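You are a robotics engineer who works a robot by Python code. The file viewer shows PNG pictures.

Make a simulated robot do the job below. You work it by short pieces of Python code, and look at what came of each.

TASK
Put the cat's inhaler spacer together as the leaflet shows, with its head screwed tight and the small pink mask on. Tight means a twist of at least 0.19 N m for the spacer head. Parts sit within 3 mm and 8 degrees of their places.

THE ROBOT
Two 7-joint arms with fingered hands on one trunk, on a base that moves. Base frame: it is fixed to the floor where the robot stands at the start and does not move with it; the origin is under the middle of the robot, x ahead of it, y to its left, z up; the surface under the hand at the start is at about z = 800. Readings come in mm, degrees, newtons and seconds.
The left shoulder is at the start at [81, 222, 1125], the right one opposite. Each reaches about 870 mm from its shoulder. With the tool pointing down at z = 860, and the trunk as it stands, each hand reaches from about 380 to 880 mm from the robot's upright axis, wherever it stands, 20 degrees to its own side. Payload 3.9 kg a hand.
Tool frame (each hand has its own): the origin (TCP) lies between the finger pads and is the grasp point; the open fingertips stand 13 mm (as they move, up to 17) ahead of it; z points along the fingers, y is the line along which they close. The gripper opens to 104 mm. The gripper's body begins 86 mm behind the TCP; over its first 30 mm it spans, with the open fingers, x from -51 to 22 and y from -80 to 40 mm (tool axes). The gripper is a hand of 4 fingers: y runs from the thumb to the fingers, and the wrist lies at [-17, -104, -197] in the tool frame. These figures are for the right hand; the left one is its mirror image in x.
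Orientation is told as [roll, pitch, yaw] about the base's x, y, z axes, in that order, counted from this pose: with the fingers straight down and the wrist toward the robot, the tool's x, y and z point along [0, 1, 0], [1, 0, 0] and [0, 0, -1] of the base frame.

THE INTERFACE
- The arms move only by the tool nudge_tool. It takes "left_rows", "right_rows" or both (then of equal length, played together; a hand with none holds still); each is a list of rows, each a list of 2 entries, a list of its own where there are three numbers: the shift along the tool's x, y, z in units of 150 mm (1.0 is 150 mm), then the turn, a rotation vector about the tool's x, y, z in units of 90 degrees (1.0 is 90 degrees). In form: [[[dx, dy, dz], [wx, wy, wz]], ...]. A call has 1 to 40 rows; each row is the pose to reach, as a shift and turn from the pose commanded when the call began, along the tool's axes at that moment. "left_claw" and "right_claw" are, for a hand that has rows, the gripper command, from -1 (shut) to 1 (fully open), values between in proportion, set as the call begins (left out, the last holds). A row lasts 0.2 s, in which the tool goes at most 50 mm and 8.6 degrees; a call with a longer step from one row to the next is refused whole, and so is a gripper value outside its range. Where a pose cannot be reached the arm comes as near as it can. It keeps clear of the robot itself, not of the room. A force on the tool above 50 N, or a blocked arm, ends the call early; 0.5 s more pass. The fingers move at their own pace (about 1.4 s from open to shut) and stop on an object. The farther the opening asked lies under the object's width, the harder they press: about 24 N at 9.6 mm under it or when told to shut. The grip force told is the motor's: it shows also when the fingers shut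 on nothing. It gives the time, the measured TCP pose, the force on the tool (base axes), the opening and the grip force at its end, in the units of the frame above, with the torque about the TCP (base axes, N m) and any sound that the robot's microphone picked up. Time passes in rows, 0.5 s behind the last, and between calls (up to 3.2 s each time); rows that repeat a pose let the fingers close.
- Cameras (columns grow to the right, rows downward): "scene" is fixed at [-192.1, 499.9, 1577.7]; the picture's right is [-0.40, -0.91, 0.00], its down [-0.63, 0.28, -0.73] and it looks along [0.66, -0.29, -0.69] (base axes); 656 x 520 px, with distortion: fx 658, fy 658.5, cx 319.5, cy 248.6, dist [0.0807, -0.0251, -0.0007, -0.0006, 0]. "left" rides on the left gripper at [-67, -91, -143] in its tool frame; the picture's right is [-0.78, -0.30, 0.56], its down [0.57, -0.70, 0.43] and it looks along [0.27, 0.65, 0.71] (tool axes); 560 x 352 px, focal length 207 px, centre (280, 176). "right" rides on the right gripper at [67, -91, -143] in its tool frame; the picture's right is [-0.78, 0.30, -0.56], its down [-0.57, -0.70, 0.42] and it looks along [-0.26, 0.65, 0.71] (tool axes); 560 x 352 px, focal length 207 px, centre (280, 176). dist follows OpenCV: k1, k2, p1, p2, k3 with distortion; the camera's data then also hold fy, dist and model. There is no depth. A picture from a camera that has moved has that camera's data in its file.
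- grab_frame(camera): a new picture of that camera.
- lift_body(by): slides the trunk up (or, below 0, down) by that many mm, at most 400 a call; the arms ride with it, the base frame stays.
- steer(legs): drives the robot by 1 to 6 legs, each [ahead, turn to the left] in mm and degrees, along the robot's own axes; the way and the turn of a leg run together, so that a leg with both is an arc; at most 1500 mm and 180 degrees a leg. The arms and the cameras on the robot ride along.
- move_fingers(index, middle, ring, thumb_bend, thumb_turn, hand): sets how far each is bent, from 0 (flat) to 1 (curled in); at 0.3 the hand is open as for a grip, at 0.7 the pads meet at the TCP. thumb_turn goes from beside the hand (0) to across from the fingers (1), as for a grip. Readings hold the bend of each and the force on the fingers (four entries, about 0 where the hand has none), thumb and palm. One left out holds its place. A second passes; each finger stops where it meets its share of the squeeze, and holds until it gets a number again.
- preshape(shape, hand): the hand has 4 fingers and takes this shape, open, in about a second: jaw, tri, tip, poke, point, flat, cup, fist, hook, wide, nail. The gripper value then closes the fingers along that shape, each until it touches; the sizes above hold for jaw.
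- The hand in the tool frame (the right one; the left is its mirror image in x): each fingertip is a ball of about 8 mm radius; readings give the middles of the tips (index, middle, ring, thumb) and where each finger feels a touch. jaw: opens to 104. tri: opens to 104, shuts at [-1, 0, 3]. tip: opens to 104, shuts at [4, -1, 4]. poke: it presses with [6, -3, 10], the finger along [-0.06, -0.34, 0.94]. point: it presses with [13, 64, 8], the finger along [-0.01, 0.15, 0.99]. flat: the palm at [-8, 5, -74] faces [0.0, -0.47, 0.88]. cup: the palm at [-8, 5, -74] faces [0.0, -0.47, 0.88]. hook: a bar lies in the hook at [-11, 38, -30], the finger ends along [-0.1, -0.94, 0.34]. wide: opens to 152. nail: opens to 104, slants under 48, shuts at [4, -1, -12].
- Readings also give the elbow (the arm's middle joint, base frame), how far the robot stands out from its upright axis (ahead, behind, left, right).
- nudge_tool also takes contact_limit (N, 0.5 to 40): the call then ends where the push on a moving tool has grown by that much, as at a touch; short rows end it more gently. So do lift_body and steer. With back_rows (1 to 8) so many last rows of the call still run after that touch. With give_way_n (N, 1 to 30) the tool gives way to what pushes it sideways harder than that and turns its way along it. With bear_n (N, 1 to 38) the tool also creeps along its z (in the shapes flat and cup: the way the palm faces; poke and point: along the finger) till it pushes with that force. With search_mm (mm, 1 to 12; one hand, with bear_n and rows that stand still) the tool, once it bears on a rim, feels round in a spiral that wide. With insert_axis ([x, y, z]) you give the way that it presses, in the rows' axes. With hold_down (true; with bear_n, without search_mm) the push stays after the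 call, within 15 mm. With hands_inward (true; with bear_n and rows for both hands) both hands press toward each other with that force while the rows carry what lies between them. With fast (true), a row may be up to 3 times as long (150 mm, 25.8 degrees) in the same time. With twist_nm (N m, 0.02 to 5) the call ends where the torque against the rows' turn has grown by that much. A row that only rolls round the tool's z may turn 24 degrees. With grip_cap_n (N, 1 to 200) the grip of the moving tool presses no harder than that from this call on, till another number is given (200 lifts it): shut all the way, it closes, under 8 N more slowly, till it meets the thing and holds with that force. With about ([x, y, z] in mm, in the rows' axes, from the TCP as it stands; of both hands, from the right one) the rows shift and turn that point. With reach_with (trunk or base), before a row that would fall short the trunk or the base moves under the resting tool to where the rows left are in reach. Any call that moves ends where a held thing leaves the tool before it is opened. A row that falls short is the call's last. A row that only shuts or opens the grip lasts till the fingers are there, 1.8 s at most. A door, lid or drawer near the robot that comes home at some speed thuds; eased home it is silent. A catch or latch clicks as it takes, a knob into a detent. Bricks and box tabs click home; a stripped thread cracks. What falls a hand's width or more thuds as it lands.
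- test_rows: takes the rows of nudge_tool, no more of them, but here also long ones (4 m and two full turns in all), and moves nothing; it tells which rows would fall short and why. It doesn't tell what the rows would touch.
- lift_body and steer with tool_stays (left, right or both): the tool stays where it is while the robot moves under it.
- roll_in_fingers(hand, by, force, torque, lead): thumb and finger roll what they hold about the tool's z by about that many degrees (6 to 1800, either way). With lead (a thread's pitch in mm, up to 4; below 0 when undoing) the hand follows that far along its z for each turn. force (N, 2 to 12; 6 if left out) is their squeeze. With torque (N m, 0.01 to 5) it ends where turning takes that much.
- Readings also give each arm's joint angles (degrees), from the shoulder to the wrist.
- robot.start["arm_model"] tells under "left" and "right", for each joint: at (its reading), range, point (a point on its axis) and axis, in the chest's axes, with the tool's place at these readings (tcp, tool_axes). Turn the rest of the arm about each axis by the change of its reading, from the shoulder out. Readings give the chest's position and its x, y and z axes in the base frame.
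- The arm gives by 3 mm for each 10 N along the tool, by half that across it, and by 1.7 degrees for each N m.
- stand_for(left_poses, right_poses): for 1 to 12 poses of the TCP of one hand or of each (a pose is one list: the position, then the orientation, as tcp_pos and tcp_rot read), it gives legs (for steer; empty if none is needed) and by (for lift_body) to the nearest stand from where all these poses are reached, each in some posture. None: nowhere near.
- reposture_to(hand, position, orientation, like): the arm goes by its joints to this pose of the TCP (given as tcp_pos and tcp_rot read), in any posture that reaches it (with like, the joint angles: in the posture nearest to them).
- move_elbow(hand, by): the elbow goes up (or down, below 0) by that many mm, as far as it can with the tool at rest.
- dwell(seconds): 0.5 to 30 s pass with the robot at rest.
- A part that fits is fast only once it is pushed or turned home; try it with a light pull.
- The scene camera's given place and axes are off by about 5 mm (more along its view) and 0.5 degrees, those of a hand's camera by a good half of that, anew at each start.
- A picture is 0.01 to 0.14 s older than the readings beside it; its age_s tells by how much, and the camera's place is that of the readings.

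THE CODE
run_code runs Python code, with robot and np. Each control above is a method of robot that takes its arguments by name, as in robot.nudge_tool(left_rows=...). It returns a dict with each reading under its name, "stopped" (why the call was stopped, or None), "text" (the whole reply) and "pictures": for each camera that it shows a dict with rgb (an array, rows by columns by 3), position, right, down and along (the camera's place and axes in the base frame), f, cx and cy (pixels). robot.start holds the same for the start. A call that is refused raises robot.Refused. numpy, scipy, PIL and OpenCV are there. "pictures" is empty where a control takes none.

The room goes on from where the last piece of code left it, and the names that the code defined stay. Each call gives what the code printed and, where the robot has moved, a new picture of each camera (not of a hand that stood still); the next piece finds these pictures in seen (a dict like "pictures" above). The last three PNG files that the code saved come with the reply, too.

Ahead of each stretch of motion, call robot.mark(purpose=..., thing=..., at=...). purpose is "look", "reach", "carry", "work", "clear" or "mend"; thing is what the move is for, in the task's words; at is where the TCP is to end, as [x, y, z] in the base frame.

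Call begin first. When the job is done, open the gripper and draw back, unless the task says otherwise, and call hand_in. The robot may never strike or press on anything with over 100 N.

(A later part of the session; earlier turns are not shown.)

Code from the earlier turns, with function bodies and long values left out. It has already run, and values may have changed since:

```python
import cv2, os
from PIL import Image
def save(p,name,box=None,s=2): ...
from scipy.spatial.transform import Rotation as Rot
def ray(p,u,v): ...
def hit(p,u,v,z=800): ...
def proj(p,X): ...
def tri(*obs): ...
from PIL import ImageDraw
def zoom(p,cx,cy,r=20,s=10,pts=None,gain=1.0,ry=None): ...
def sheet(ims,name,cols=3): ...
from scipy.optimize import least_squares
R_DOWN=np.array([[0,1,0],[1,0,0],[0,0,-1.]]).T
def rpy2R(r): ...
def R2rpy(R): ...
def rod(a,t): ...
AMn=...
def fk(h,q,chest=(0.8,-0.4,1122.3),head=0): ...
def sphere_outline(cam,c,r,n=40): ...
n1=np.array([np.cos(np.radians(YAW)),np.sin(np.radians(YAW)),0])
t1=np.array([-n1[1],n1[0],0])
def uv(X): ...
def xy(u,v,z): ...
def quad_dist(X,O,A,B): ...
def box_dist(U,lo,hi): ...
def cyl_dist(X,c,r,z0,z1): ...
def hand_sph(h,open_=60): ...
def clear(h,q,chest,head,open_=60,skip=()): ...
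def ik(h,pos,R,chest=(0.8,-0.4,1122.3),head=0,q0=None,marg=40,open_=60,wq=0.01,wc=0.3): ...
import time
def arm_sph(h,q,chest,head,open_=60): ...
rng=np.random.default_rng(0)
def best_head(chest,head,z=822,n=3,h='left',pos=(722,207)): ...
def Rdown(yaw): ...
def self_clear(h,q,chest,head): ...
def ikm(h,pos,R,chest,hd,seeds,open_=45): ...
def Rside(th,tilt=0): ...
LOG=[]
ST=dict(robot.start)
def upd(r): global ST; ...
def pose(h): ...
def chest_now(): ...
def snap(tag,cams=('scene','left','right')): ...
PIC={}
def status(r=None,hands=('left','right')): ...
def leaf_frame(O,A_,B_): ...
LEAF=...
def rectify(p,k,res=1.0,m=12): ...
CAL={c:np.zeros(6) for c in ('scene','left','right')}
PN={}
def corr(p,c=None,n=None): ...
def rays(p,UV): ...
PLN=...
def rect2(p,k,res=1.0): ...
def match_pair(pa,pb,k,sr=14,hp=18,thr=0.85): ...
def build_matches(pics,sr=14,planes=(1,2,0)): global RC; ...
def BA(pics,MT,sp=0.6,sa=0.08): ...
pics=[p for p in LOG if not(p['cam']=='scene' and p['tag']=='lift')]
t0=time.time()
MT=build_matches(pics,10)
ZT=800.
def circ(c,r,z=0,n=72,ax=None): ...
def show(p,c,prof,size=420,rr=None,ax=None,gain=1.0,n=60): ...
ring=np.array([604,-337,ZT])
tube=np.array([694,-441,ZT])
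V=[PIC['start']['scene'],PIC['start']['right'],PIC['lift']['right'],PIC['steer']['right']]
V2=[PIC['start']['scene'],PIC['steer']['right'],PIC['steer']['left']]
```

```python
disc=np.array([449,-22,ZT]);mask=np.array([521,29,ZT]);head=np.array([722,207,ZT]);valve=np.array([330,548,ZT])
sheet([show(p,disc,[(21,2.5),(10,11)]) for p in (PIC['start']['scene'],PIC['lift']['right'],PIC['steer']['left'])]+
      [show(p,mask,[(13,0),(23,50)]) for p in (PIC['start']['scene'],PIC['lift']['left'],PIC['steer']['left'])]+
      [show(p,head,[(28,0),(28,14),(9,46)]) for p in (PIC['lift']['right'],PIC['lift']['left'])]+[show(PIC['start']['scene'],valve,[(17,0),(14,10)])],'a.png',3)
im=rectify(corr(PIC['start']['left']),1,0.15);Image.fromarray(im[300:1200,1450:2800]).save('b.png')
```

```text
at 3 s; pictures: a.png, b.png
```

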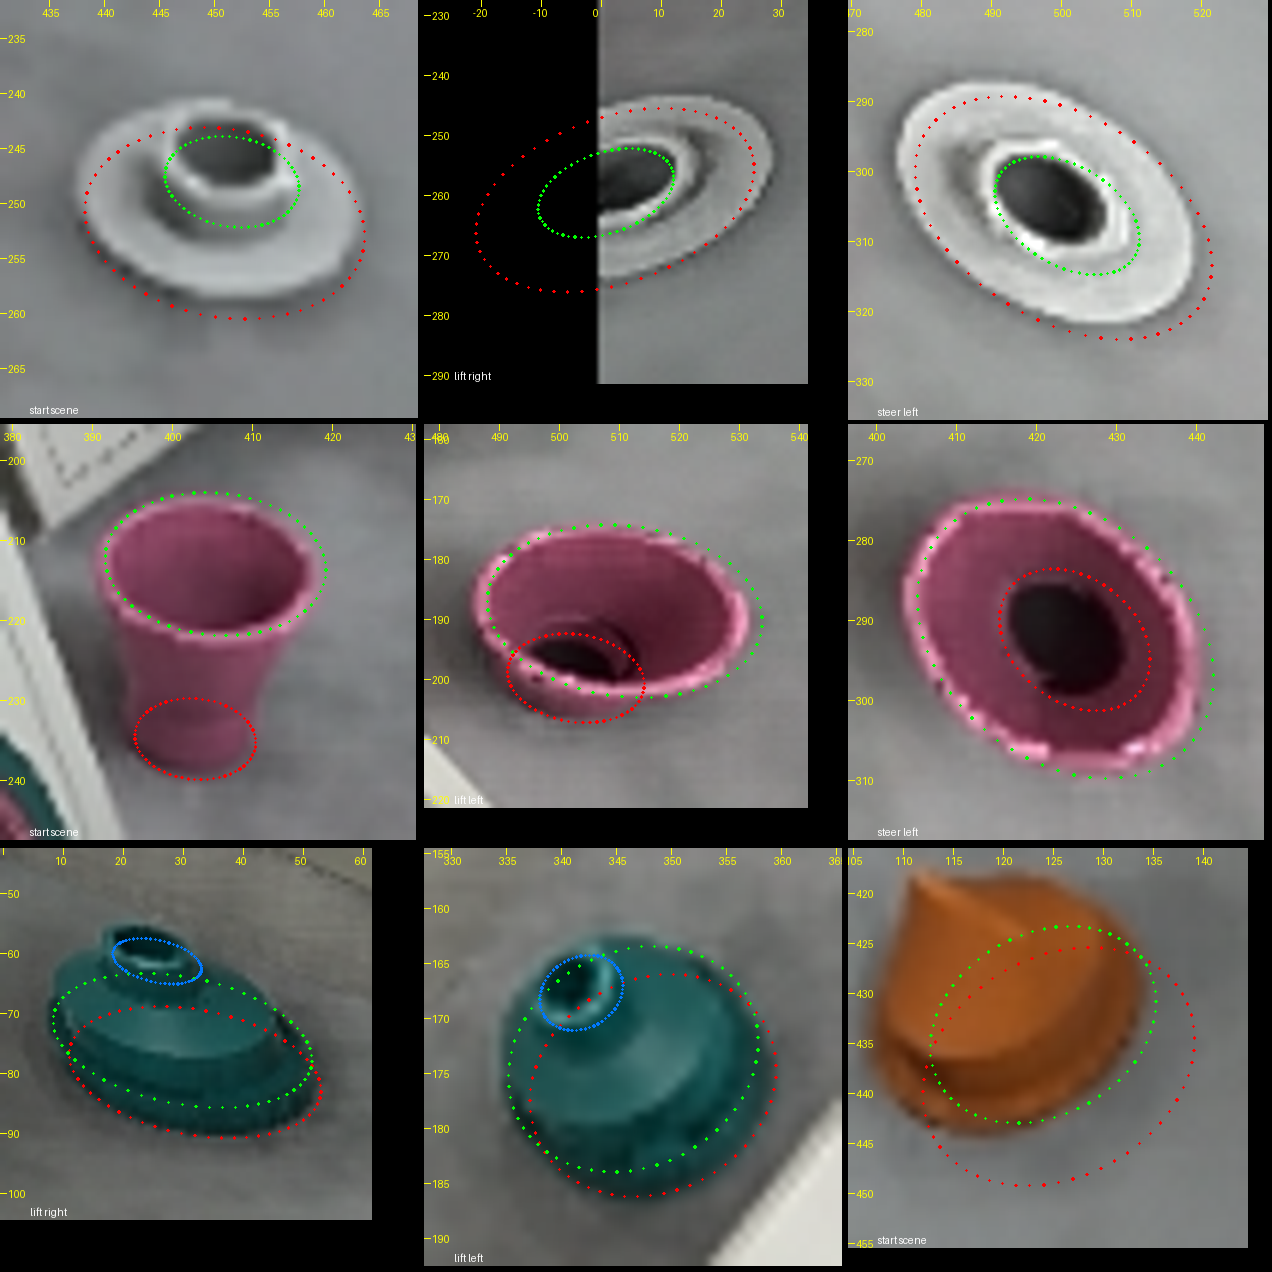

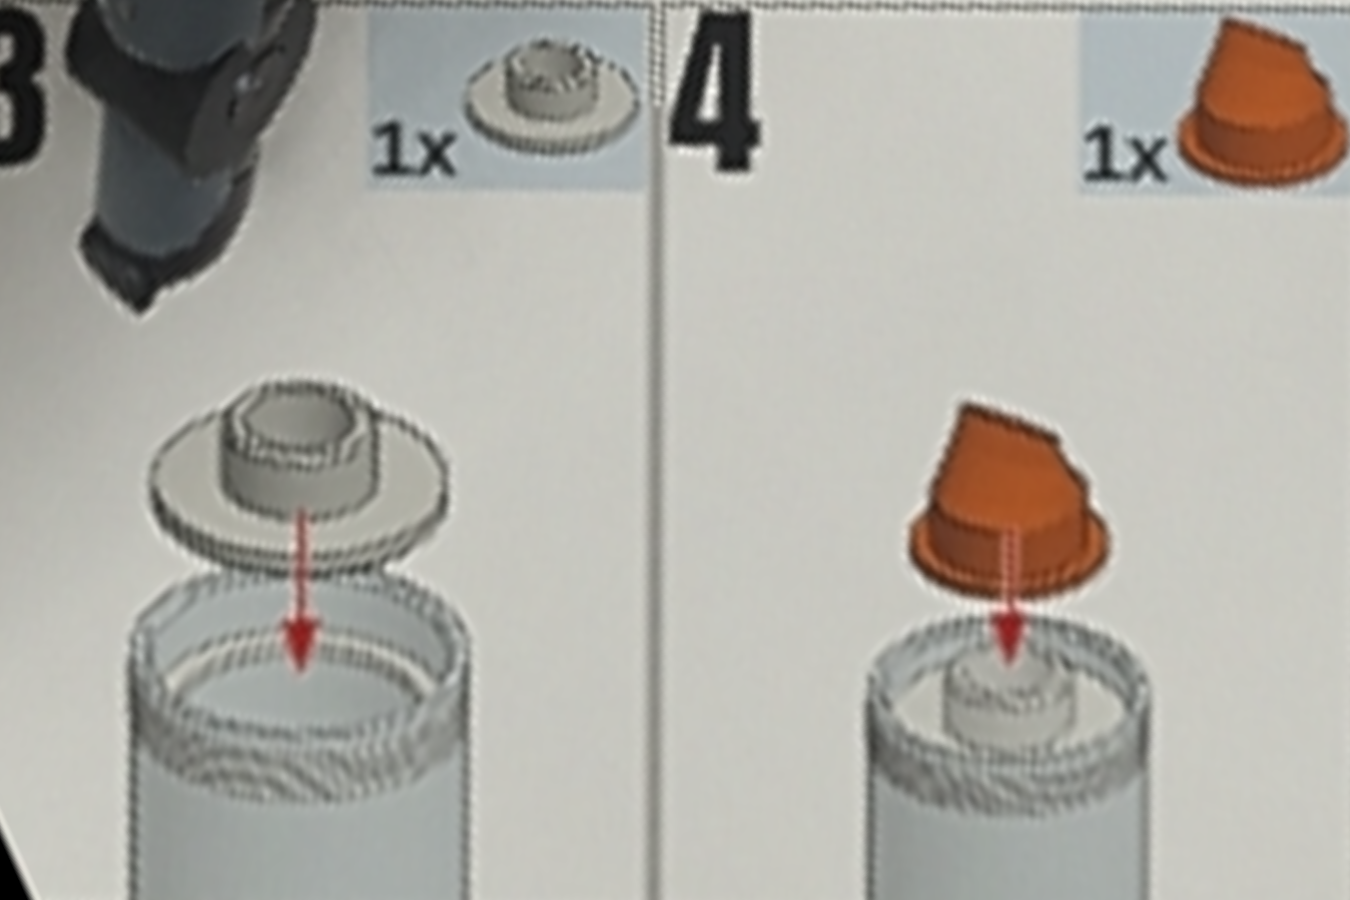

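```python
from scipy.interpolate import CubicSpline, PchipInterpolator
from scipy.spatial.transform import RotationSpline, Slerp
def dense(h,vias,start=None):
    p0,R0_=start or pose(h)
    Ps=[p0]+[np.array(v[0],float) for v in vias];Rs=[R0_]
    for v in vias: Rs.append(Rs[-1] if v[1] is None else v[1])
    rot=Rot.from_matrix(np.array(Rs))
    d=[max(np.linalg.norm(Ps[i+1]-Ps[i]),(rot[i].inv()*rot[i+1]).magnitude()*57.3*5.5,1e-3) for i in range(len(Ps)-1)]
    s=np.concatenate([[0],np.cumsum(d)]);ss=np.linspace(0,s[-1],400)
    if len(Ps)==2: return np.array([Ps[0]+(Ps[1]-Ps[0])*k/s[-1] for k in ss]),Slerp(s,rot)(ss)
    return PchipInterpolator(s,np.array(Ps))(ss),RotationSpline(s,rot)(ss)
def plan(paths,step=38,ang=7.0,nmin=2):
    D={};need=nmin
    for h,v in paths.items():
        X,Rr=dense(h,v)
        c=np.concatenate([[0],np.cumsum(np.maximum(np.linalg.norm(np.diff(X,axis=0),axis=1)/step,(Rr[:-1].inv()*Rr[1:]).magnitude()*57.3/ang)+1e-9)])
        D[h]=(X,Rr,c);need=max(need,c[-1])
    n=int(np.ceil(need))
    while True:
        k=np.arange(n)+0.5;w=np.minimum(1,np.minimum(k,n-k)/min(2.2,n/2));
        if w.sum()/w.max()>=need or n>=40: break
        n+=1
    f=np.cumsum(w)/w.sum();out={}
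    for h,(X,Rr,c) in D.items():
        idx=np.interp(f*c[-1],c,np.arange(len(c)));Pp=np.stack([np.interp(idx,np.arange(len(c)),X[:,i]) for i in range(3)],1)
        out[h]=list(zip(Pp,Slerp(np.arange(len(c)),Rr)(np.clip(idx,0,len(c)-1)).as_matrix()))
    return out
def to_rows(h,poses):
    p0,R0_=pose(h)
    return [[(R0_.T@(p-p0)/150).tolist(),(Rot.from_matrix(R0_.T@R).as_rotvec(degrees=True)/90).tolist()] for p,R in poses]
def sim(h,poses,open_=60,q=None,every=2):
    ch,hd=chest_now();q=np.array(ST[h+'_joint angles'] if q is None else q,float)
    for i,(p,R) in enumerate(poses):
        q,e,er=ik(h,p,R,ch,hd,q,wq=0.02,wc=0)
        if i%every==0 or i==len(poses)-1: print(i,p,q.round(),round(e+er,1),'elb',fk(h,q,ch,hd)[2][3].round(),list(clear(h,q,ch,hd,open_).values()),self_clear(h,q,ch,hd))
    return q
def test(pl):
    r=robot.test_rows(**{h+'_rows':to_rows(h,v) for h,v in pl.items()});print(r['text'])
def go(pl,tag=None,**kw):
    r=upd(robot.nudge_tool(**{h+'_rows':to_rows(h,v) for h,v in pl.items()},**kw))
    status(r,tuple(pl.keys()))
    if tag: snap(tag)
    return r
RT=Rside(32,14)
gT=np.array([694,-441,ZT+56])
preT=gT-RT[:,2]*85+[0,0,12]
pl=plan({'right':[(preT+[-45,-25,110],Rot.from_matrix(pose('right')[1]).as_matrix()@Rot.from_rotvec(0.68*Rot.from_matrix(pose('right')[1].T@RT).as_rotvec()).as_matrix()),(preT,RT)],
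         'left':[([500,10,1075],Rdown(-22)),([452,-21,920],Rdown(-22))]})
print(preT,len(pl['right']))
qr=sim('right',pl['right']);ql=sim('left',pl['left'],35);test(pl)
```

```text
[ 624.1 -484.7  888.6] 15
0 [ 442.2 -449.8 1151.6] [  58.   87.  -33.  104.  -98.   78. -146.] 0.0 elb [  24. -529. 1246.] [543, 391, 551, 342, 253] 291
2 [ 473.9 -473.  1128.6] [  52.   86.  -32.   99.  -97.   66. -144.] 0.0 elb [  20. -530. 1230.] [562, 368, 536, 318, 261] 293
4 [ 508.7 -492.5 1095.7] [  45.   83.  -32.   94.  -95.   53. -140.] 0.0 elb [  21. -532. 1204.] [574, 342, 515, 280, 239] 294
6 [ 540.1 -504.2 1057.8] [  38.   78.  -32.   89.  -95.   41. -137.] 0.0 elb [  26. -530. 1170.] [569, 316, 495, 235, 220] 291
8 [ 568.5 -509.3 1016.1] [  33.   70.  -32.   84.  -94.   28. -135.] 0.0 elb [  35. -522. 1127.] [561, 290, 477, 188, 206] 282
10 [ 593.6 -507.1  970.2] [  28.   59.  -31.   77.  -90.   17. -140.] 0.0 elb [  47. -500. 1072.] [551, 257, 459, 136, 182] 259
12 [ 615.3 -493.6  915.3] [  20.   36.  -17.   68.  -77.   12. -168.] 0.0 elb [  67. -428.  981.] [532, 204, 441, 75, 159] 185
14 [ 624.1 -484.7  888.6] [  18.   21.   -3.   64.  -90.   17. -170.] 6.0 elb [  85. -370.  947.] [521, 181, 434, 47, 147] 126
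0 [ 608.1   46.7 1125.7] [  33.   45.   -1.  129.   46. -113.   37.] 0.0 elb [ 401.  285. 1047.] [32, 90, 203, 195, 151] 232
2 [ 571.4   35.5 1117. ] [  30.   48.   -3.  137.   48. -113.   44.] 0.0 elb [ 392.  303. 1048.] [35, 118, 242, 196, 128] 198
4 [ 530.1   22.2 1099.2] [  28.   50.   -7.  142.   51. -113.   51.] 10.2 elb [ 388.  312. 1051.] [36, 140, 277, 199, 102] 170
6 [ 496.4    8.1 1070.3] [  29.   49.  -14.  142.   50. -113.   55.] 32.6 elb [ 389.  305. 1047.] [35, 145, 297, 195, 68] 169
8 [ 474.1   -3.5 1030.8] [  22.   38.  -20.  142.   32. -113.   49.] 45.4 elb [355. 275. 990.] [44, 136, 315, 138, 23] 154
10 [459.7 -12.1 987.1] [  -3.  -21.  -25.  142.  -32. -106.   -3.] 1.3 elb [141.  65. 928.] [94, 157, 362, 165, 44] -94
12 [452.8 -18.6 941.2] [-14. -18. -29. 141. -30. -96.   0.] 0.0 elb [ 97.  96. 925.] [89, 143, 372, 128, 25] -81
14 [452. -21. 920.] [-18. -16. -30. 140. -29. -91.   2.] 0.0 elb [ 84. 107. 925.] [87, 133, 373, 107, 22] -76
left hand would fall short: row 6, 7, 8, 9, 10, 11, 12, 13, 14, 15 (row 6: joint 4, 6 at its end (1 is at the shoulder); short by 25.0 mm and 0.0 degrees; another posture of the arm reaches the last pose; with reach_with the robot looks for a place from which the rows are in reach)
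right hand would fall short: row 14, 15 (row 14: joint 7 at its end (1 is at the shoulder); short by 9.0 mm and 2.0 degrees; another posture of the arm reaches the last pose; with reach_with the robot looks for a place from which the rows are in reach)
left fingertips at the last pose, as now bent (base frame): [[502.0, -54.0, 918.0], [512.0, -33.0, 917.0], [521.0, -11.0, 921.0], [397.0, 2.0, 920.0]]
right fingertips at the last pose, as now bent (base frame): [[659.0, -531.0, 898.0], [656.0, -534.0, 876.0], [647.0, -539.0, 853.0], [592.0, -433.0, 887.0]]
at 3 s; pictures: scene
```

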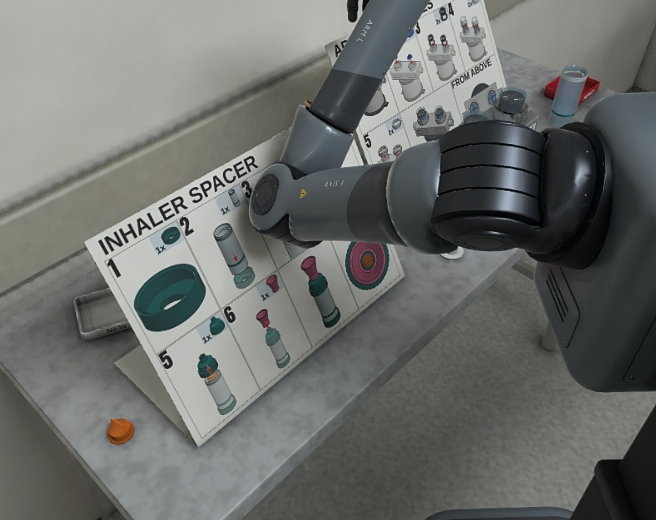

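```python
def manifold(h,pos,R,seeds,n=40,open_=50):
    ch,hd=chest_now();m=AMn[h];sols=[]
    for k in range(n):
        s0=rng.uniform(m['rng'][:,0]+5,m['rng'][:,1]-5)
        q,e,er=ik(h,np.array(pos,float),R,ch,hd,s0,wq=0.001,wc=0)
        if e+er<0.5 and all(np.abs(q-s).max()>14 for s in sols): sols.append(q)
    for q in sorted(sols,key=lambda q:(q[5]>0,q[2])):
        sc=self_clear(h,q,ch,hd)
        if sc>10: print('  ',q.round(),'elb',fk(h,q,ch,hd)[2][3].round(),list(clear(h,q,ch,hd,open_).values()),sc)
for nm,pos,R in [('tube32/14',gT,Rside(32,14)),('tube18/14',gT,Rside(18,14)),('ring32/14',(606,-340,870),Rside(32,14)),('ring18/14',(606,-340,870),Rside(18,14))]:
    print(nm);manifold('right',pos,R,None)
print('disc');manifold('left',(452,-21,815),Rdown(-10),None,60,30)
print('disc hi');manifold('left',(452,-21,1000),Rdown(-10),None,60,30)
```

```text
tube32/14
   [  63.   39. -103.   42.  -80.  -28.  -91.] elb [ 208. -440. 1102.] [487, 91, 354, 13, 137] 224
   [  54.   39.  -79.   42. -101.  -21.  -91.] elb [ 187. -441. 1075.] [487, 91, 354, 13, 137] 217
   [  46.   37.  -55.   44. -130.  -12.  -82.] elb [ 170. -436. 1048.] [487, 91, 354, 13, 137] 206
   [  42.   35.  -44.   48. -152.   -8.  -70.] elb [ 163. -431. 1035.] [487, 91, 354, 13, 137] 199
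   [ 30.  15. -21.  55.  13.  -0.  94.] elb [ 150. -350.  965.] [436, 91, 354, 13, 131] 118
   [ 29.  10.  -8.  62.  45. -11.  50.] elb [ 153. -329.  959.] [439, 91, 354, 13, 131] 101
   [ 31.  -2.  14.  63.  49. -23.  24.] elb [ 175. -284.  960.] [406, 91, 354, 13, 137] 76
   [ 37. -12.  35.  62.  45. -31.   9.] elb [ 203. -250.  976.] [382, 91, 354, 13, 137] 78
   [  77.   34. -123.   61.  142.   40.   64.] elb [ 248. -417. 1153.] [443, 91, 354, 13, 127] 225
   [ 57.  42. -80.  64. 130.  24.  37.] elb [ 188. -451. 1092.] [462, 91, 354, 13, 137] 226
   [ 49.  40. -63.  64. 130.  17.  23.] elb [ 169. -448. 1062.] [476, 91, 354, 13, 137] 217
   [ 40.  35. -40.  59. 153.   4. -19.] elb [ 153. -431. 1027.] [487, 91, 354, 13, 137] 196
   [ 30.  14. -18.  49. -17.   5. 121.] elb [ 156. -343.  965.] [441, 91, 354, 13, 137] 114
tube18/14
   [  63.   38. -107.   53.  -39.  -40. -124.] elb [ 207. -438. 1099.] [434, 80, 364, 13, 100] 222
   [  43.   34.  -64.   50.  -62.  -27. -142.] elb [ 163. -422. 1025.] [434, 80, 364, 13, 100] 191
   [  28.   11.   -3.   51. -134.   -2. -131.] elb [ 146. -336.  957.] [434, 80, 364, 13, 100] 104
   [ 30. -11.  15.  54. -29.  -1.  96.] elb [ 179. -242.  958.] [348, 80, 364, 13, 82] 53
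   [ 31. -14.  19.  60.   1.  -7.  61.] elb [ 184. -229.  962.] [343, 80, 364, 13, 77] 52
   [ 34. -18.  29.  64.  18. -12.  37.] elb [ 194. -214.  971.] [337, 80, 364, 13, 89] 56
   [ 80. -21. 123.  66.  27. -40. -42.] elb [ 294. -202. 1110.] [359, 80, 364, 13, 100] 145
   [  75.   35. -110.   64.  162.   45.   39.] elb [ 243. -421. 1146.] [413, 80, 364, 13, 88] 225
   [ 54.  40. -72.  67. 151.  36.  13.] elb [ 185. -445. 1077.] [434, 80, 364, 13, 100] 219
   [ 41.  35. -49.  67. 148.  28.  -6.] elb [ 158. -431. 1030.] [434, 80, 364, 13, 100] 197
   [ 29.  19. -13.  63. 162.  12. -55.] elb [ 138. -368.  968.] [434, 80, 364, 13, 100] 131
   [  27.   11.   -1.   56. -162.    3. -104.] elb [ 144. -338.  956.] [434, 80, 364, 13, 100] 105
   [ 31. -12.  22.  50. -57.   4. 119.] elb [ 183. -240.  961.] [347, 80, 364, 13, 100] 56
   [ 40. -21.  53.  49. -95.  16. 131.] elb [ 211. -210.  985.] [322, 80, 364, 6, 100] 70
ring32/14
   [  73.   49. -122.   83.  -45.  -52. -121.] elb [ 192. -472. 1160.] [387, 115, 398, 27, 42] 248
   [  60.   53. -104.   83.  -52.  -45. -130.] elb [ 155. -485. 1120.] [387, 115, 398, 27, 42] 249
   [  17.   34.  -40.   80.  -69.  -16. -167.] elb [  53. -409.  964.] [387, 115, 398, 27, 42] 168
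   [  8.  16. -24.  82. -45.  -8. 146.] elb [  43. -326.  920.] [367, 115, 398, 27, 42] 89
   [  6.  10. -21.  86. -20. -10. 113.] elb [  45. -294.  912.] [345, 115, 398, 27, 42] 58
   [  5.   5. -17.  89.  -4. -13.  92.] elb [  49. -270.  909.] [341, 115, 398, 27, 42] 35
   [ 20.  40. -35.  94. 162.  21. -34.] elb [  57. -437.  988.] [387, 115, 398, 27, 42] 195
   [  11.   26.  -18.   87. -162.   11.  -88.] elb [  43. -378.  942.] [387, 115, 398, 27, 42] 139
   [   9.   21.  -15.   83. -141.    8. -115.] elb [  42. -354.  930.] [387, 115, 398, 27, 42] 116
   [   6.    3.   -3.   79. -111.   13. -166.] elb [  53. -270.  910.] [387, 115, 398, 27, 42] 33
ring18/14
   [  59.   48. -104.   87.  -33.  -61. -143.] elb [ 169. -471. 1105.] [341, 126, 408, 27, 36] 239
   [  47.   47.  -88.   86.  -39.  -56. -152.] elb [ 136. -469. 1064.] [341, 126, 408, 27, 36] 230
   [  28.   40.  -63.   84.  -49.  -46. -167.] elb [  88. -437.  996.] [341, 126, 408, 27, 36] 193
   [ 10.  18. -32.  82. -63. -28. 170.] elb [  48. -332.  923.] [336, 126, 408, 27, 36] 94
   [ 60.  49. -88.  98. 158.  62.  15.] elb [ 172. -473. 1116.] [341, 126, 408, 27, 36] 242
   [ 45.  48. -70.  99. 154.  56.   3.] elb [ 132. -472. 1067.] [341, 126, 408, 27, 36] 232
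disc
   [  87.   62. -134.  138.   11.  -71.  138.] elb [ 461.  257. 1236.] [63, 95, 284, 2, 19] 93
   [  71.   67. -120.  138.    9.  -75.  127.] elb [ 445.  297. 1192.] [63, 95, 284, 2, 19] 87
   [  57.   69. -105.  138.    7.  -78.  119.] elb [ 425.  323. 1153.] [62, 95, 292, 2, 19] 84
   [ 41.  68. -90. 138.   5. -80. 110.] elb [ 398.  344. 1112.] [48, 95, 310, 2, 19] 82
   [ 25.  63. -74. 137.   1. -83.  99.] elb [ 359.  357. 1064.] [51, 95, 341, 2, 19] 82
   [ -7.  36. -45. 132. -14. -84.  65.] elb [211. 323. 947.] [63, 95, 374, 2, 19] 49
   [  98.   53. -123.  129. -144.   65.  -50.] elb [ 468.  196. 1280.] [63, 95, 300, 2, 19] 122
   [  69.   66.  -95.  131. -150.   74.  -72.] elb [ 448.  291. 1193.] [63, 95, 283, 2, 19] 122
   [  43.   68.  -69.  132. -155.   79.  -87.] elb [ 409.  335. 1124.] [49, 95, 303, 2, 19] 122
   [  19.   60.  -45.  133. -162.   83. -103.] elb [ 349.  357. 1051.] [52, 95, 350, 2, 19] 122
disc hi
   [ 152.   59. -145.  138. -106.   45.  -68.] elb [ 335.  225. 1465.] [102, 179, 374, 187, 46] 122
   [ 112.   83. -105.  141. -114.   71.  -82.] elb [ 396.  321. 1342.] [102, 179, 321, 187, 46] 122
   [  85.   85.  -76.  141. -117.   80.  -88.] elb [ 406.  341. 1282.] [102, 179, 303, 187, 46] 122
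   [  70.   83.  -60.  141. -119.   85.  -91.] elb [ 409.  348. 1248.] [102, 179, 298, 187, 46] 122
   [  54.   78.  -44.  141. -122.   92.  -96.] elb [ 410.  352. 1203.] [102, 179, 296, 187, 46] 122
   [ -33.  145.   44.  134. -100.   54.  -81.] elb [ 333.  284. 1406.] [102, 179, 374, 187, 46] 122
   [ -49.  138.   59.  134. -106.   63.  -84.] elb [ 355.  312. 1365.] [102, 179, 361, 187, 46] 122
at 3 s; pictures: none, as the robot has not moved
```

```python
def seg_contour(p,score,ctr,r,thr,up=8):
    H,W=score.shape;x0,y0=max(0,int(ctr[0]-r)),max(0,int(ctr[1]-r));x1,y1=min(W,int(ctr[0]+r)),min(H,int(ctr[1]+r))
    s=cv2.resize(score[y0:y1,x0:x1].astype(np.float32),None,fx=up,fy=up,interpolation=cv2.INTER_CUBIC)
    cs,_=cv2.findContours((s>thr).astype(np.uint8),cv2.RETR_EXTERNAL,cv2.CHAIN_APPROX_NONE)
    c=max(cs,key=cv2.contourArea)[:,0].astype(float)
    return (c+0.5)/up-0.5+[x0,y0]
def chan(p,kind):
    a=p['rgb'].astype(float);R_,G_,B_=a[...,0],a[...,1],a[...,2]
    return {'teal':(G_+B_)/2-R_,'orange':R_-B_,'pink':R_-G_,'white':(R_+G_+B_)/3,'red':-R_}[kind]
def support_fit(obs,proff,x0,prior=None):
    # obs: (picture, contour, angles in degrees); proff(x)-> list of 3D point sets
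    Q=[corr(p) for p,_,_ in obs]
    def res(x):
        X=np.vstack(proff(x));e=[]
        for q,(p,c,an) in zip(Q,obs):
            D=np.stack([np.cos(np.radians(an)),np.sin(np.radians(an))])
            e.append(((proj(q,X)@D).max(0)-(c@D).max(0)))
        if prior is not None: e.append((x-x0)/np.array(prior))
        return np.concatenate(e)
    s=least_squares(res,np.array(x0,float),loss='soft_l1',f_scale=0.4)
    return s.x,float(np.sqrt(np.mean(s.fun**2)))
ALL=np.arange(0,360,10.)
S0=PIC['start']['scene'];qS=corr(S0)
print('ridge',hit(qS,111.5,418.3,825),hit(qS,122,424,825))
cv_=seg_contour(S0,chan(S0,'orange'),(121,431),22,35)
x,e=support_fit([(S0,cv_,np.arange(-20,150,10.))],lambda x:[circ([x[0],x[1],ZT],x[2],0),circ([x[0],x[1],ZT],x[2],2)],[336,552,16.5]);print('valve',x,e)
valve=np.array([x[0],x[1],ZT])
obs=[]
for p,an in [(S0,ALL),(PIC['start']['right'],np.arange(100,370,10.)),(PIC['lift']['right'],ALL),(PIC['steer']['right'],ALL)]:
    c=proj(corr(p),[606,-340,809])[0];sc=chan(p,'red');bg=np.median(sc[int(c[1])-22:int(c[1])+22,int(c[0])-24]);fg=np.median(sc[int(c[1])+6:int(c[1])+8,int(c[0])-4:int(c[0])+4])
    obs.append((p,seg_contour(p,np.where(chan(p,'teal')>-100,sc,bg),c,22,(bg+fg)/2),an))
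obs=[obs[0],obs[2],obs[3]]
x,e=support_fit(obs,lambda x:[circ([x[0],x[1],ZT],x[2],0),circ([x[0],x[1],ZT],x[2],x[3])],[606,-340,27,18]);print('ring',x,e)
ring=np.array([x[0],x[1],ZT])
for yaw in (10,40,70):
    print('valve yaw',yaw);manifold('left',valve+[0,0,14],Rdown(yaw),None,40,30)
```

```text
ridge [347.6 557.2 825. ] [333.7 546.8 825. ]
valve [340.  552.3  17.1] 0.10175566217554532
ring [ 607.7 -339.3   28.1   15.8] 0.4363176641631161
valve yaw 10
   [  64.  140. -140.   99. -141.  -20. -116.] elb [ 144.  431. 1320.] [34, 540, 271, 1, 477] 247
   [  56.  135. -139.   97. -126.  -25. -126.] elb [ 171.  431. 1326.] [34, 540, 271, 1, 472] 258
   [  33.  127. -127.   97. -107.  -35. -135.] elb [ 222.  427. 1330.] [34, 534, 271, 1, 464] 273
   [ -50.  124.  -61.   97.  -83.  -52. -137.] elb [ 304.  404. 1312.] [34, 525, 271, 1, 456] 282
   [-64.  22.  46. 118.  68. -46. -15.] elb [ -48.  352. 1081.] [34, 540, 271, 1, 496] 116
   [-39.   6.  64. 118.  56. -71. -28.] elb [ 12. 281. 968.] [34, 540, 271, 1, 454] 59
   [ -4.   2.  92. 115.  35. -95. -50.] elb [167. 222. 907.] [34, 425, 271, 1, 388] 62
   [  16.    9.  107.  112.   18. -104.  -66.] elb [269. 214. 923.] [34, 338, 271, 1, 309] 94
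   [  40.   28.  125.  105.  -12. -105.  -94.] elb [ 390.  241. 1009.] [25, 283, 271, 1, 273] 194
   [ 110.   94.  133.   92.  -81.  -57. -138.] elb [ 332.  399. 1302.] [34, 498, 271, 1, 435] 288
   [  57.   48.  137.  100.  -37.  -96. -114.] elb [ 433.  288. 1111.] [25, 306, 271, 1, 334] 257
   [  62.  142. -145.  117.   90.   18.    8.] elb [ 134.  427. 1325.] [34, 540, 271, 1, 478] 240
   [  35.  130. -128.  118.  100.   33.   10.] elb [ 211.  424. 1339.] [34, 538, 271, 1, 466] 267
   [  20.  127. -117.  119.  103.   37.   11.] elb [ 235.  420. 1338.] [34, 533, 271, 1, 463] 272
   [-20. 124. -83. 119. 110.  46.  15.] elb [ 280.  409. 1330.] [34, 527, 271, 1, 459] 278
   [ -49.   13.   63.   97. -105.   60.  135.] elb [ -18.  319. 1012.] [34, 540, 271, 1, 473] 86
   [168.  98.  91. 112. 109.  45.  13.] elb [ 274.  416. 1334.] [34, 534, 271, 1, 467] 282
   [  -4.    3.  106.  102. -141.   94.  112.] elb [157. 231. 909.] [34, 438, 271, 1, 395] 66
valve yaw 40
   [  52.  136. -142.  107.  -67.  -19. -161.] elb [ 166.  426. 1335.] [24, 487, 278, 1, 473] 252
   [  -3.  126. -100.  109.  -63.  -33. -144.] elb [ 261.  410. 1342.] [24, 487, 278, 1, 460] 273
   [ -53.  131.  -59.  109.  -57.  -43. -132.] elb [ 324.  382. 1325.] [24, 487, 278, 1, 451] 269
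   [-55.  11.  44. 124.  31. -54.  24.] elb [ -42.  303. 1025.] [24, 487, 278, 1, 480] 68
   [-38.  -0.  56. 124.  28. -66.   7.] elb [  9. 249. 958.] [24, 487, 278, 1, 449] 28
   [-11.  -7.  78. 123.  20. -78. -14.] elb [118. 191. 908.] [24, 457, 278, 1, 402] 15
   [ 14.  -3.  99. 120.   8. -86. -35.] elb [238. 164. 912.] [24, 340, 278, 1, 298] 35
   [  94.   77.  138.  106.  -52.  -56. -122.] elb [ 400.  349. 1281.] [24, 423, 278, 1, 407] 279
   [  36.  133. -117.  122.  159.   25.  -18.] elb [ 204.  419. 1348.] [24, 487, 278, 1, 469] 261
   [  21.  130. -106.  123.  154.   29.   -8.] elb [ 233.  414. 1350.] [24, 487, 278, 1, 465] 266
   [-49. 132. -48. 124. 149.  43.  20.] elb [ 328.  376. 1329.] [24, 487, 278, 1, 451] 265
   [ -64.   20.   52.  108. -125.   45. -170.] elb [ -51.  348. 1081.] [24, 487, 278, 1, 496] 112
   [ -42.    3.   69.  110. -134.   62.  170.] elb [ -6. 270. 975.] [24, 487, 278, 1, 457] 42
   [168.  95. 101. 117. 150.  36.   4.] elb [ 280.  407. 1348.] [24, 487, 278, 1, 467] 278
   [113.  86. 142. 120. 145.  50.  25.] elb [ 366.  369. 1315.] [24, 474, 278, 1, 427] 276
valve yaw 70
   [  44.  133. -136.  121.   -7.  -32.  170.] elb [ 186.  425. 1340.] [-17, 454, 287, 1, 470] 258
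   [   3.  128. -102.  121.  -16.  -30. -166.] elb [ 252.  408. 1351.] [-17, 454, 287, 1, 462] 268
   [ -16.  129.  -86.  120.  -19.  -30. -156.] elb [ 278.  397. 1351.] [-17, 454, 287, 1, 459] 267
   [ -43.  133.  -63.  118.  -25.  -30. -139.] elb [ 320.  373. 1343.] [-17, 454, 287, 1, 451] 260
   [-62.  23.  31. 124.  12. -64.  77.] elb [ -38.  354. 1070.] [-17, 454, 287, 1, 478] 119
   [-41.   3.  45. 124.   4. -72.  50.] elb [  4. 265. 967.] [-17, 454, 287, 1, 456] 41
   [ 150.   92.  106.  113.  -22.  -32. -150.] elb [ 301.  396. 1350.] [-17, 454, 287, 1, 456] 275
   [ 134.   89.  118.  113.  -27.  -32. -140.] elb [ 329.  382. 1344.] [-17, 454, 287, 1, 444] 272
   [ 51.  10. 121. 117. -28. -66. -37.] elb [ 401.  134. 1012.] [-17, 227, 287, 1, 176] 156
   [  66.  142. -131.  115. -145.   34.  -61.] elb [ 140.  430. 1320.] [-17, 454, 287, 1, 478] 245
   [  32.  130. -106.  118. -152.   31.  -35.] elb [ 221.  418. 1346.] [-17, 454, 287, 1, 467] 266
   [   1.  128.  -80.  119. -156.   30.  -20.] elb [ 265.  403. 1351.] [-17, 454, 287, 1, 461] 268
   [ -25.  130.  -58.  120. -160.   30.   -6.] elb [ 299.  386. 1348.] [-17, 454, 287, 1, 457] 265
   [ -62.   24.   50.  116. -150.   63. -123.] elb [ -36.  364. 1079.] [-17, 454, 287, 1, 486] 129
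at 3 s; pictures: none, as the robot has not moved
```

```python
def Rtilt(yaw,out): return Rot.from_euler('z',yaw,degrees=True).as_matrix()@Rot.from_euler('y',-out,degrees=True).as_matrix()@R_DOWN
robot.mark(purpose='reach',thing='spacer tube',at=[694,-441,900])
r=upd(robot.preshape(shape='tri',hand='right'));print(r['text'])
pl=plan({'right':[([640,-440,1060],Rdown(-15)),([692,-441,965],Rdown(-15))],
         'left':[([630,200,1140],Rtilt(-3,8)),([580,380,1140],Rtilt(15,10))]})
print(len(pl['right']))
qr=sim('right',pl['right']);ql=sim('left',pl['left'],60);test(pl)
```

```text
t: 4.4
left_tcp_pos: [613.4, 48.5, 1126.4]
left_tcp_rot: [0.0, 0.1, -21.9]
left_wrist_force: [0.6, -0.5, -0.4]
left_wrist_torque: [-0.01, -0.02, 0.03]
left_gripper_width: 103.9
left_gripper_force: 0.1
left_shape: jaw
left_bend: [0.3, 0.3, 0.3, 0.3, 0.98]
left_finger forces: [0.0, 0.0, 0.1, 0.0, 0.0, 0.1]
left_fingertips: [[-11.8, 59.2, 3.3], [11.7, 60.7, 4.4], [35.4, 60.5, 0.0], [0.3, -60.3, 1.4]]
left_joint angles: [33.4, 42.6, -0.2, 127.9, 43.6, -114.1, 34.7]
left_elbow: [402.8, 273.1, 1042.5]
right_tcp_pos: [437.5, -445.7, 1154.7]
right_tcp_rot: [0.0, -0.1, -21.8]
right_wrist_force: [-0.2, 0.9, 0.3]
right_wrist_torque: [0.02, 0.04, -0.01]
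right_gripper_width: 103.5
right_gripper_force: 0.0
right_shape: tri
right_bend: [0.3, 0.3, 0.93, 0.3, 0.98]
right_finger forces: [0.1, 0.1, 0.0, 0.1, 0.0, 0.0]
right_fingertips: [[11.5, 59.2, 3.6], [-11.6, 60.8, 3.5], [-30.2, -6.5, -50.6], [-0.3, -60.4, 1.2]]
right_joint angles: [59.4, 87.3, -33.1, 105.1, -98.1, 79.3, -146.0]
right_elbow: [25.7, -527.5, 1247.7]
trunk travel left (down, up): [-648.0, 292.0]
robot x, y, heading: [21.6, -2.3, -22.2]
stands out: [627.0, 239.0, 478.0, 552.0]
chest position: [21.2, -4.4, 1195.4]
chest axes: [[0.9279, -0.3727, -0.0001], [0.3727, 0.9279, 0.0], [0.0001, 0.0, 1.0]]
12
0 [ 445.3 -445.4 1153.8] [  60.   85.  -34.  104.  -99.   80. -146.] 0.0 elb [  33. -529. 1246.] [537, 388, 545, 343, 249] 289
2 [ 501.7 -443.2 1142. ] [  66.   74.  -39.   94. -106.   80. -149.] 0.0 elb [  89. -523. 1229.] [516, 335, 491, 329, 232] 279
4 [ 564.9 -441.2 1115.6] [  70.   63.  -43.   81. -110.   76. -155.] 0.0 elb [ 142. -506. 1214.] [494, 271, 430, 303, 202] 267
6 [ 621.5 -440.1 1076.9] [  72.   53.  -46.   67. -114.   71. -161.] 0.0 elb [ 186. -481. 1198.] [476, 209, 376, 264, 176] 254
8 [ 665.9 -440.2 1025. ] [  72.   43.  -48.   53. -116.   64. -166.] 0.0 elb [ 221. -451. 1181.] [462, 156, 334, 212, 161] 240
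10 [ 689.5 -440.9  972.4] [  72.   36.  -49.   42. -117.   57. -169.] 0.0 elb [ 241. -427. 1164.] [455, 122, 313, 159, 131] 229
11 [ 692. -441.  965.] [  72.   36.  -50.   41. -116.   56. -170.] 0.0 elb [ 244. -423. 1163.] [454, 119, 310, 152, 127] 228
0 [ 615.4   56.1 1127.4] [  32.   44.    1.  128.   44. -113.   35.] 0.0 elb [ 399.  284. 1045.] [34, 72, 184, 193, 167] 230
2 [ 625.8  113.3 1134.4] [  26.   46.    8.  130.   41. -112.   34.] 0.0 elb [ 380.  308. 1038.] [38, 78, 153, 186, 217] 235
4 [ 629.9  182.6 1139.7] [  19.   47.   18.  131.   38. -111.   32.] 0.0 elb [ 353.  330. 1028.] [47, 114, 126, 176, 271] 237
6 [ 625.2  252.  1140. ] [  13.   46.   28.  131.   35. -110.   29.] 0.0 elb [ 327.  346. 1018.] [58, 177, 108, 166, 326] 238
8 [ 606.7  319.1 1140. ] [   7.   45.   38.  131.   34. -110.   25.] 0.0 elb [ 304.  356. 1010.] [68, 247, 103, 158, 375] 238
10 [ 583.5  372.9 1140. ] [   4.   44.   46.  131.   33. -111.   22.] 0.0 elb [ 285.  363. 1005.] [67, 307, 107, 153, 408] 237
11 [ 580.  380. 1140.] [   3.   44.   47.  131.   33. -111.   21.] 0.0 elb [ 282.  364. 1004.] [66, 316, 108, 152, 409] 237
every row is in reach
left fingertips at the last pose, as now bent (base frame): [[639.0, 384.0, 1148.0], [634.0, 406.0, 1147.0], [627.0, 429.0, 1151.0], [523.0, 365.0, 1129.0]]
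right fingertips at the last pose, as now bent (base frame): [[751.0, -444.0, 960.0], [746.0, -466.0, 959.0], [677.0, -468.0, 1014.0], [633.0, -425.0, 963.0]]
at 4 s; pictures: scene
```

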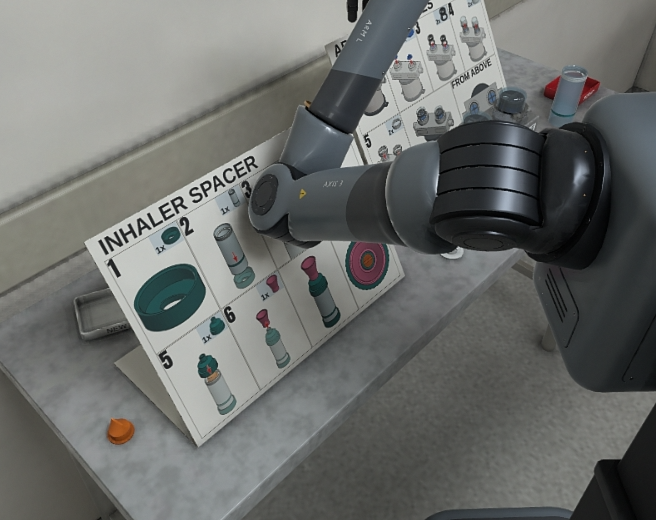

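```python
def hand_sph(h,open_=60):
    s=1 if h=='right' else -1
    o=open_;mid=max(o+2,0.5*o+28)
    L=[((12*s,o,3),9),((-11*s,o,4),9),((-30*s,-6,-50),9),((0,-o,1),9),
       ((10*s,mid,-35),13),((-12*s,mid,-35),13),((0,-mid+5,-35),13),((8*s,45,-70),16),((-36*s,35,-60),18),((0,-45,-75),22),
       ((-14*s,-10,-100),42),((-17*s,-50,-130),42),((67*s,-91,-143),28),((40*s,-80,-143),25)]
    return np.array([l[0] for l in L],float),np.array([l[1] for l in L],float)
for yaw in (-35,0):
    pl=plan({'right':[([640,-440,1060],Rdown(yaw)),([694,-441,900],Rdown(yaw)),([650,-390,940],Rdown(yaw)),([607,-340,905],Rdown(yaw)),([568,-353,905],Rdown(yaw)),([470,-280,1000],Rdown(-20)),([420,-110,980],Rdown(-10)),([452,-21,900],Rdown(-10)),([452,-21,815],Rdown(-10))]})
    print(yaw,len(pl['right']));qr=sim('right',pl['right'],35,every=3);test(pl)
```

```text
-35 33
0 [ 446.  -445.4 1153.8] [  61.   85.  -34.  104. -100.   80. -146.] 0.0 elb [  35. -529. 1246.] [536, 403, 555, 345, 249] 289
3 [ 542.8 -442.2 1128.5] [  71.   66.  -43.   87. -114.   82. -141.] 0.0 elb [ 131. -510. 1225.] [490, 313, 467, 316, 210] 269
6 [ 635.1 -440.  1066. ] [  76.   48.  -50.   65. -125.   77. -138.] 0.0 elb [ 208. -464. 1205.] [455, 215, 384, 253, 172] 247
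9 [ 678.  -440.5  963. ] [  73.   37.  -53.   49. -130.   65. -139.] 0.0 elb [ 242. -427. 1167.] [438, 141, 345, 150, 118] 230
12 [ 669.2 -412.3  928.5] [  69.   37.  -55.   54. -133.   64. -133.] 0.0 elb [ 237. -428. 1151.] [404, 111, 342, 115, 73] 228
15 [ 604.1 -340.3  905. ] [  64.   43.  -59.   80. -138.   73. -116.] 0.0 elb [ 206. -454. 1136.] [322, 122, 376, 92, 20] 236
18 [ 514.9 -331.6  947.5] [  60.   59.  -56.  105. -132.   77. -114.] 0.0 elb [ 142. -501. 1160.] [333, 210, 453, 134, 72] 262
21 [ 458.6 -258.8  999.4] [  63.   62.  -52.  120. -125.   82. -116.] 0.0 elb [ 134. -508. 1181.] [323, 255, 472, 186, 56] 220
24 [ 424.7 -152.5  988.3] [  67.   48.  -57.  125. -130.   90. -107.] 0.0 elb [ 196. -469. 1162.] [247, 242, 463, 175, 42] 152
27 [436.4 -52.  948.5] [  71.   27.  -66.  114. -140.   94. -100.] 0.0 elb [ 262. -388. 1135.] [138, 180, 414, 135, 15] 126
30 [452.  -21.  849.1] [  66.   18.  -76.  102. -150.   86.  -96.] 0.0 elb [ 265. -351. 1092.] [89, 109, 388, 36, 16] 129
32 [452. -21. 815.] [  63.   17.  -79.   99. -153.   83.  -95.] 0.0 elb [ 260. -347. 1078.] [81, 100, 388, 2, 27] 129
every row is in reach
right fingertips at the last pose, as now bent (base frame): [[511.0, -19.0, 811.0], [508.0, -41.0, 810.0], [439.0, -49.0, 865.0], [392.0, -10.0, 813.0]]
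0 33
0 [ 446.  -445.4 1153.8] [  60.   85.  -34.  104.  -99.   79. -147.] 0.0 elb [  34. -529. 1245.] [538, 403, 555, 345, 249] 289
3 [ 542.8 -442.2 1128.5] [  67.   67.  -41.   84. -105.   76. -161.] 0.0 elb [ 121. -514. 1216.] [512, 309, 460, 316, 212] 272
6 [ 635.1 -440.  1066. ] [  85.   59.  -76.   66.  -90.   53. -170.] 13.7 elb [ 180. -482. 1253.] [473, 206, 375, 253, 179] 253
9 [ 678.  -440.5  962.9] [  82.   48.  -85.   55.  -90.   40. -170.] 21.7 elb [ 218. -456. 1218.] [442, 128, 339, 151, 104] 243
12 [ 669.3 -412.3  928.5] [  80.   46.  -85.   55.  -90.   39. -170.] 12.4 elb [ 222. -452. 1202.] [419, 102, 333, 117, 70] 242
15 [ 604.2 -340.3  905. ] [  79.   53.  -87.   76.  -99.   39. -155.] 0.0 elb [ 196. -474. 1210.] [360, 115, 363, 92, 46] 251
18 [ 514.9 -331.6  947.5] [  83.   69.  -86.  103. -112.   48. -130.] 0.0 elb [ 134. -506. 1252.] [362, 206, 444, 134, 60] 266
21 [ 458.6 -258.8  999.4] [  91.   67.  -83.  119. -116.   70. -102.] 0.0 elb [ 146. -495. 1282.] [317, 256, 474, 186, 57] 219
24 [ 424.7 -152.5  988.3] [  94.   53.  -82.  124. -119.   76.  -91.] 0.0 elb [ 208. -456. 1278.] [248, 242, 463, 175, 43] 151
27 [436.4 -52.  948.5] [  94.   31.  -84.  113. -125.   79.  -86.] 0.0 elb [ 279. -375. 1249.] [137, 180, 414, 135, 15] 127
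30 [452.  -21.  849.1] [  87.   18.  -91.  100. -135.   75.  -80.] 0.0 elb [ 300. -328. 1190.] [90, 109, 388, 36, 16] 129
32 [452. -21. 815.] [  84.   15.  -94.   97. -138.   73.  -79.] 0.0 elb [ 300. -321. 1170.] [81, 100, 388, 2, 27] 129
right hand would fall short: row 6, 7, 8, 9, 10, 11, 12, 13 (row 6: joint 7 at its end (1 is at the shoulder); short by 8.0 mm and 1.0 degrees; another posture of the arm reaches the last pose; with reach_with the robot looks for a place from which the rows are in reach)
right fingertips at the last pose, as now bent (base frame): [[511.0, -19.0, 811.0], [508.0, -41.0, 810.0], [439.0, -49.0, 865.0], [392.0, -10.0, 813.0]]
at 4 s; pictures: scene
```

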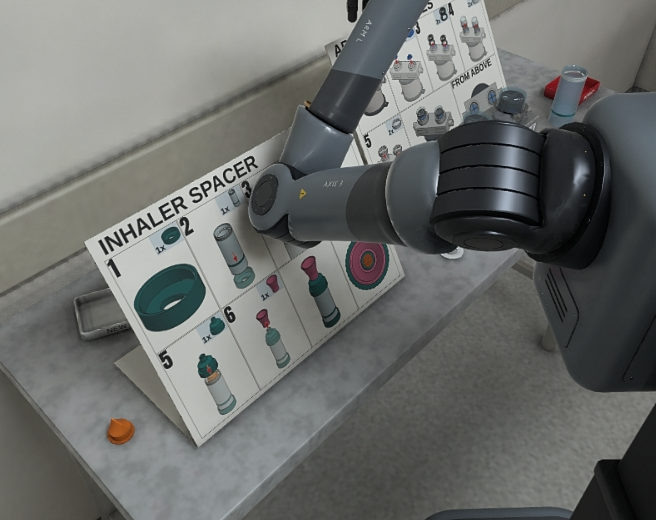

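```python
def claw(w): return float(np.clip(2*w/104-1,-1,1))
pl=plan({'right':[([640,-440,1060],Rdown(-25)),([692,-441,960],Rdown(-26))],
         'left':[([630,200,1140],Rtilt(-3,8)),([580,380,1140],Rtilt(15,10))]})
test(pl)
robot.mark(purpose='reach',thing='spacer tube',at=[694,-441,900])
r=go(pl,'pre_tube',right_claw=claw(74))
```

```text
every row is in reach
left fingertips at the last pose, as now bent (base frame): [[639.0, 384.0, 1148.0], [634.0, 406.0, 1147.0], [627.0, 429.0, 1151.0], [523.0, 365.0, 1129.0]]
right fingertips at the last pose, as now bent (base frame): [[750.0, -455.0, 955.0], [740.0, -476.0, 954.0], [672.0, -464.0, 1009.0], [637.0, -414.0, 958.0]]
stopped: None t 7.3
  * left joints allow a turn about the tool's z of : [150.0, -80.0]
  * right joints allow a turn about the tool's z of : [40.0, -10.0]
right pos [690.5, -440.1, 959.9] rot [-0.1, 0.3, -25.7] F [-0.2, -0.9, -0.3] T [0.02, 0.04, -0.04] w 74.6 gf 0.0 tri
   q [72.8, 35.2, -52.7, 42.9, -123.5, 59.0, -153.8] elbow [244.2, -420.4, 1167.4] ff [0.1, 0.0, 0.0, 0.0, 0.0, 0.0] {'leaf1': 442, 'leaf2': 125, 'wall': 325, 'table': 145, 'abs': 117}
   tips [[10.8, 45.6, 4.3], [-10.4, 45.0, 3.6], [-30.2, -7.5, -53.7], [-0.2, -46.1, 3.2]]
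left pos [578.4, 379.4, 1139.0] rot [0.0, -10.1, 15.2] F [-0.3, -0.2, -0.3] T [0.02, -0.02, 0.02] w 103.9 gf 0.0 jaw
   q [-8.7, 50.8, 49.4, 132.5, 42.5, -103.8, 29.8] elbow [241.1, 407.1, 1030.9] ff [0.1, 0.1, 0.1, 0.1, 0.1, 0.0] {'leaf1': 65, 'leaf2': 316, 'wall': 111, 'table': 177, 'abs': 416}
   tips [[-11.8, 59.2, 3.3], [11.7, 60.7, 4.4], [35.4, 60.5, 0.0], [0.3, -60.3, 1.4]]
chest [  21.5   -2.8 1194.2] -21.9
at 7 s; pictures: scene, right, left
```

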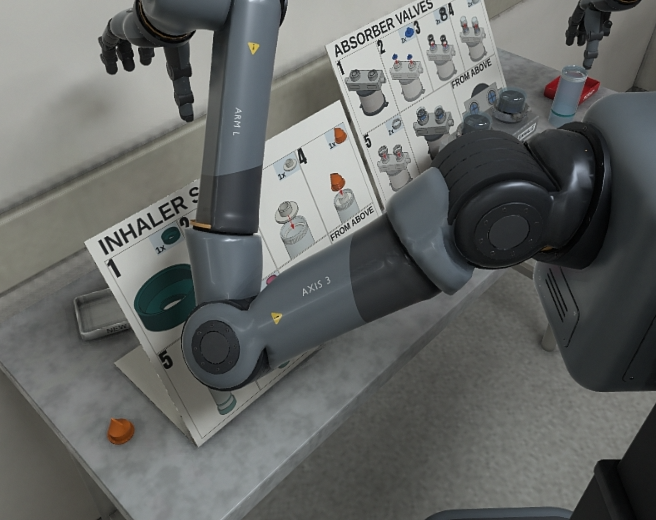

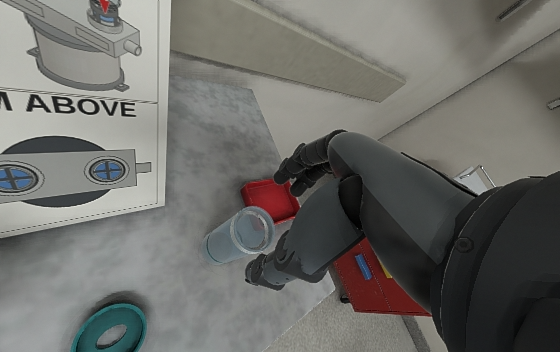

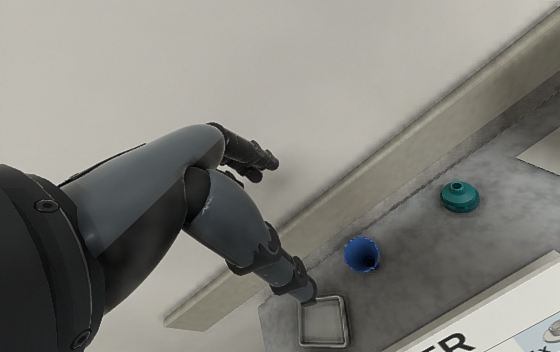

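```python
pics=[PIC['start']['scene'],PIC['pre_tube']['scene']]+[p for p in LOG if p['cam']!='scene']
t0=time.time();MT=build_matches(pics,8);print([(i,j,k,len(m)) for i,j,k,m in MT if j>=len(pics)-2])
s=BA(pics,MT);print(time.time()-t0)
pr=PIC['pre_tube']['right']
sheet([show(pr,tube,[(23.5,0),(23.5,113),(23.5,22)],640),show(pr,ring,[(27.5,0),(27.5,17)],640),show(PIC['pre_tube']['left'],head,[(28,0),(28,14),(9,46)],640),show(PIC['pre_tube']['scene'],tube,[(23.5,0),(23.5,113),(23.5,22)],640)],'a.png',2)
```

```text
[(0, 9, 2, 7), (0, 9, 0, 4), (1, 9, 2, 7), (3, 9, 2, 7), (4, 8, 0, 9), (5, 9, 2, 11), (5, 9, 0, 4), (6, 9, 2, 13), (6, 9, 0, 5), (7, 9, 2, 13), (7, 9, 0, 32)]
scene [-3.91, 3.02, 4.71, -0.23, 0.17, 0.43] sd [2.01, 1.96, 2.18, 0.06, 0.1, 0.1]
left [3.36, 1.79, 0.88, 0.01, 0.22, 0.09] sd [1.52, 1.5, 1.72, 0.09, 0.1, 0.1]
right [0.14, -0.1, -5.53, -0.04, 0.24, 0.13] sd [1.57, 1.44, 1.69, 0.11, 0.09, 0.11]
rms [0.5, 0.57, 0.91] table z 799.4 +- 2.2
18.793014526367188
at 7 s; pictures: a.png
```

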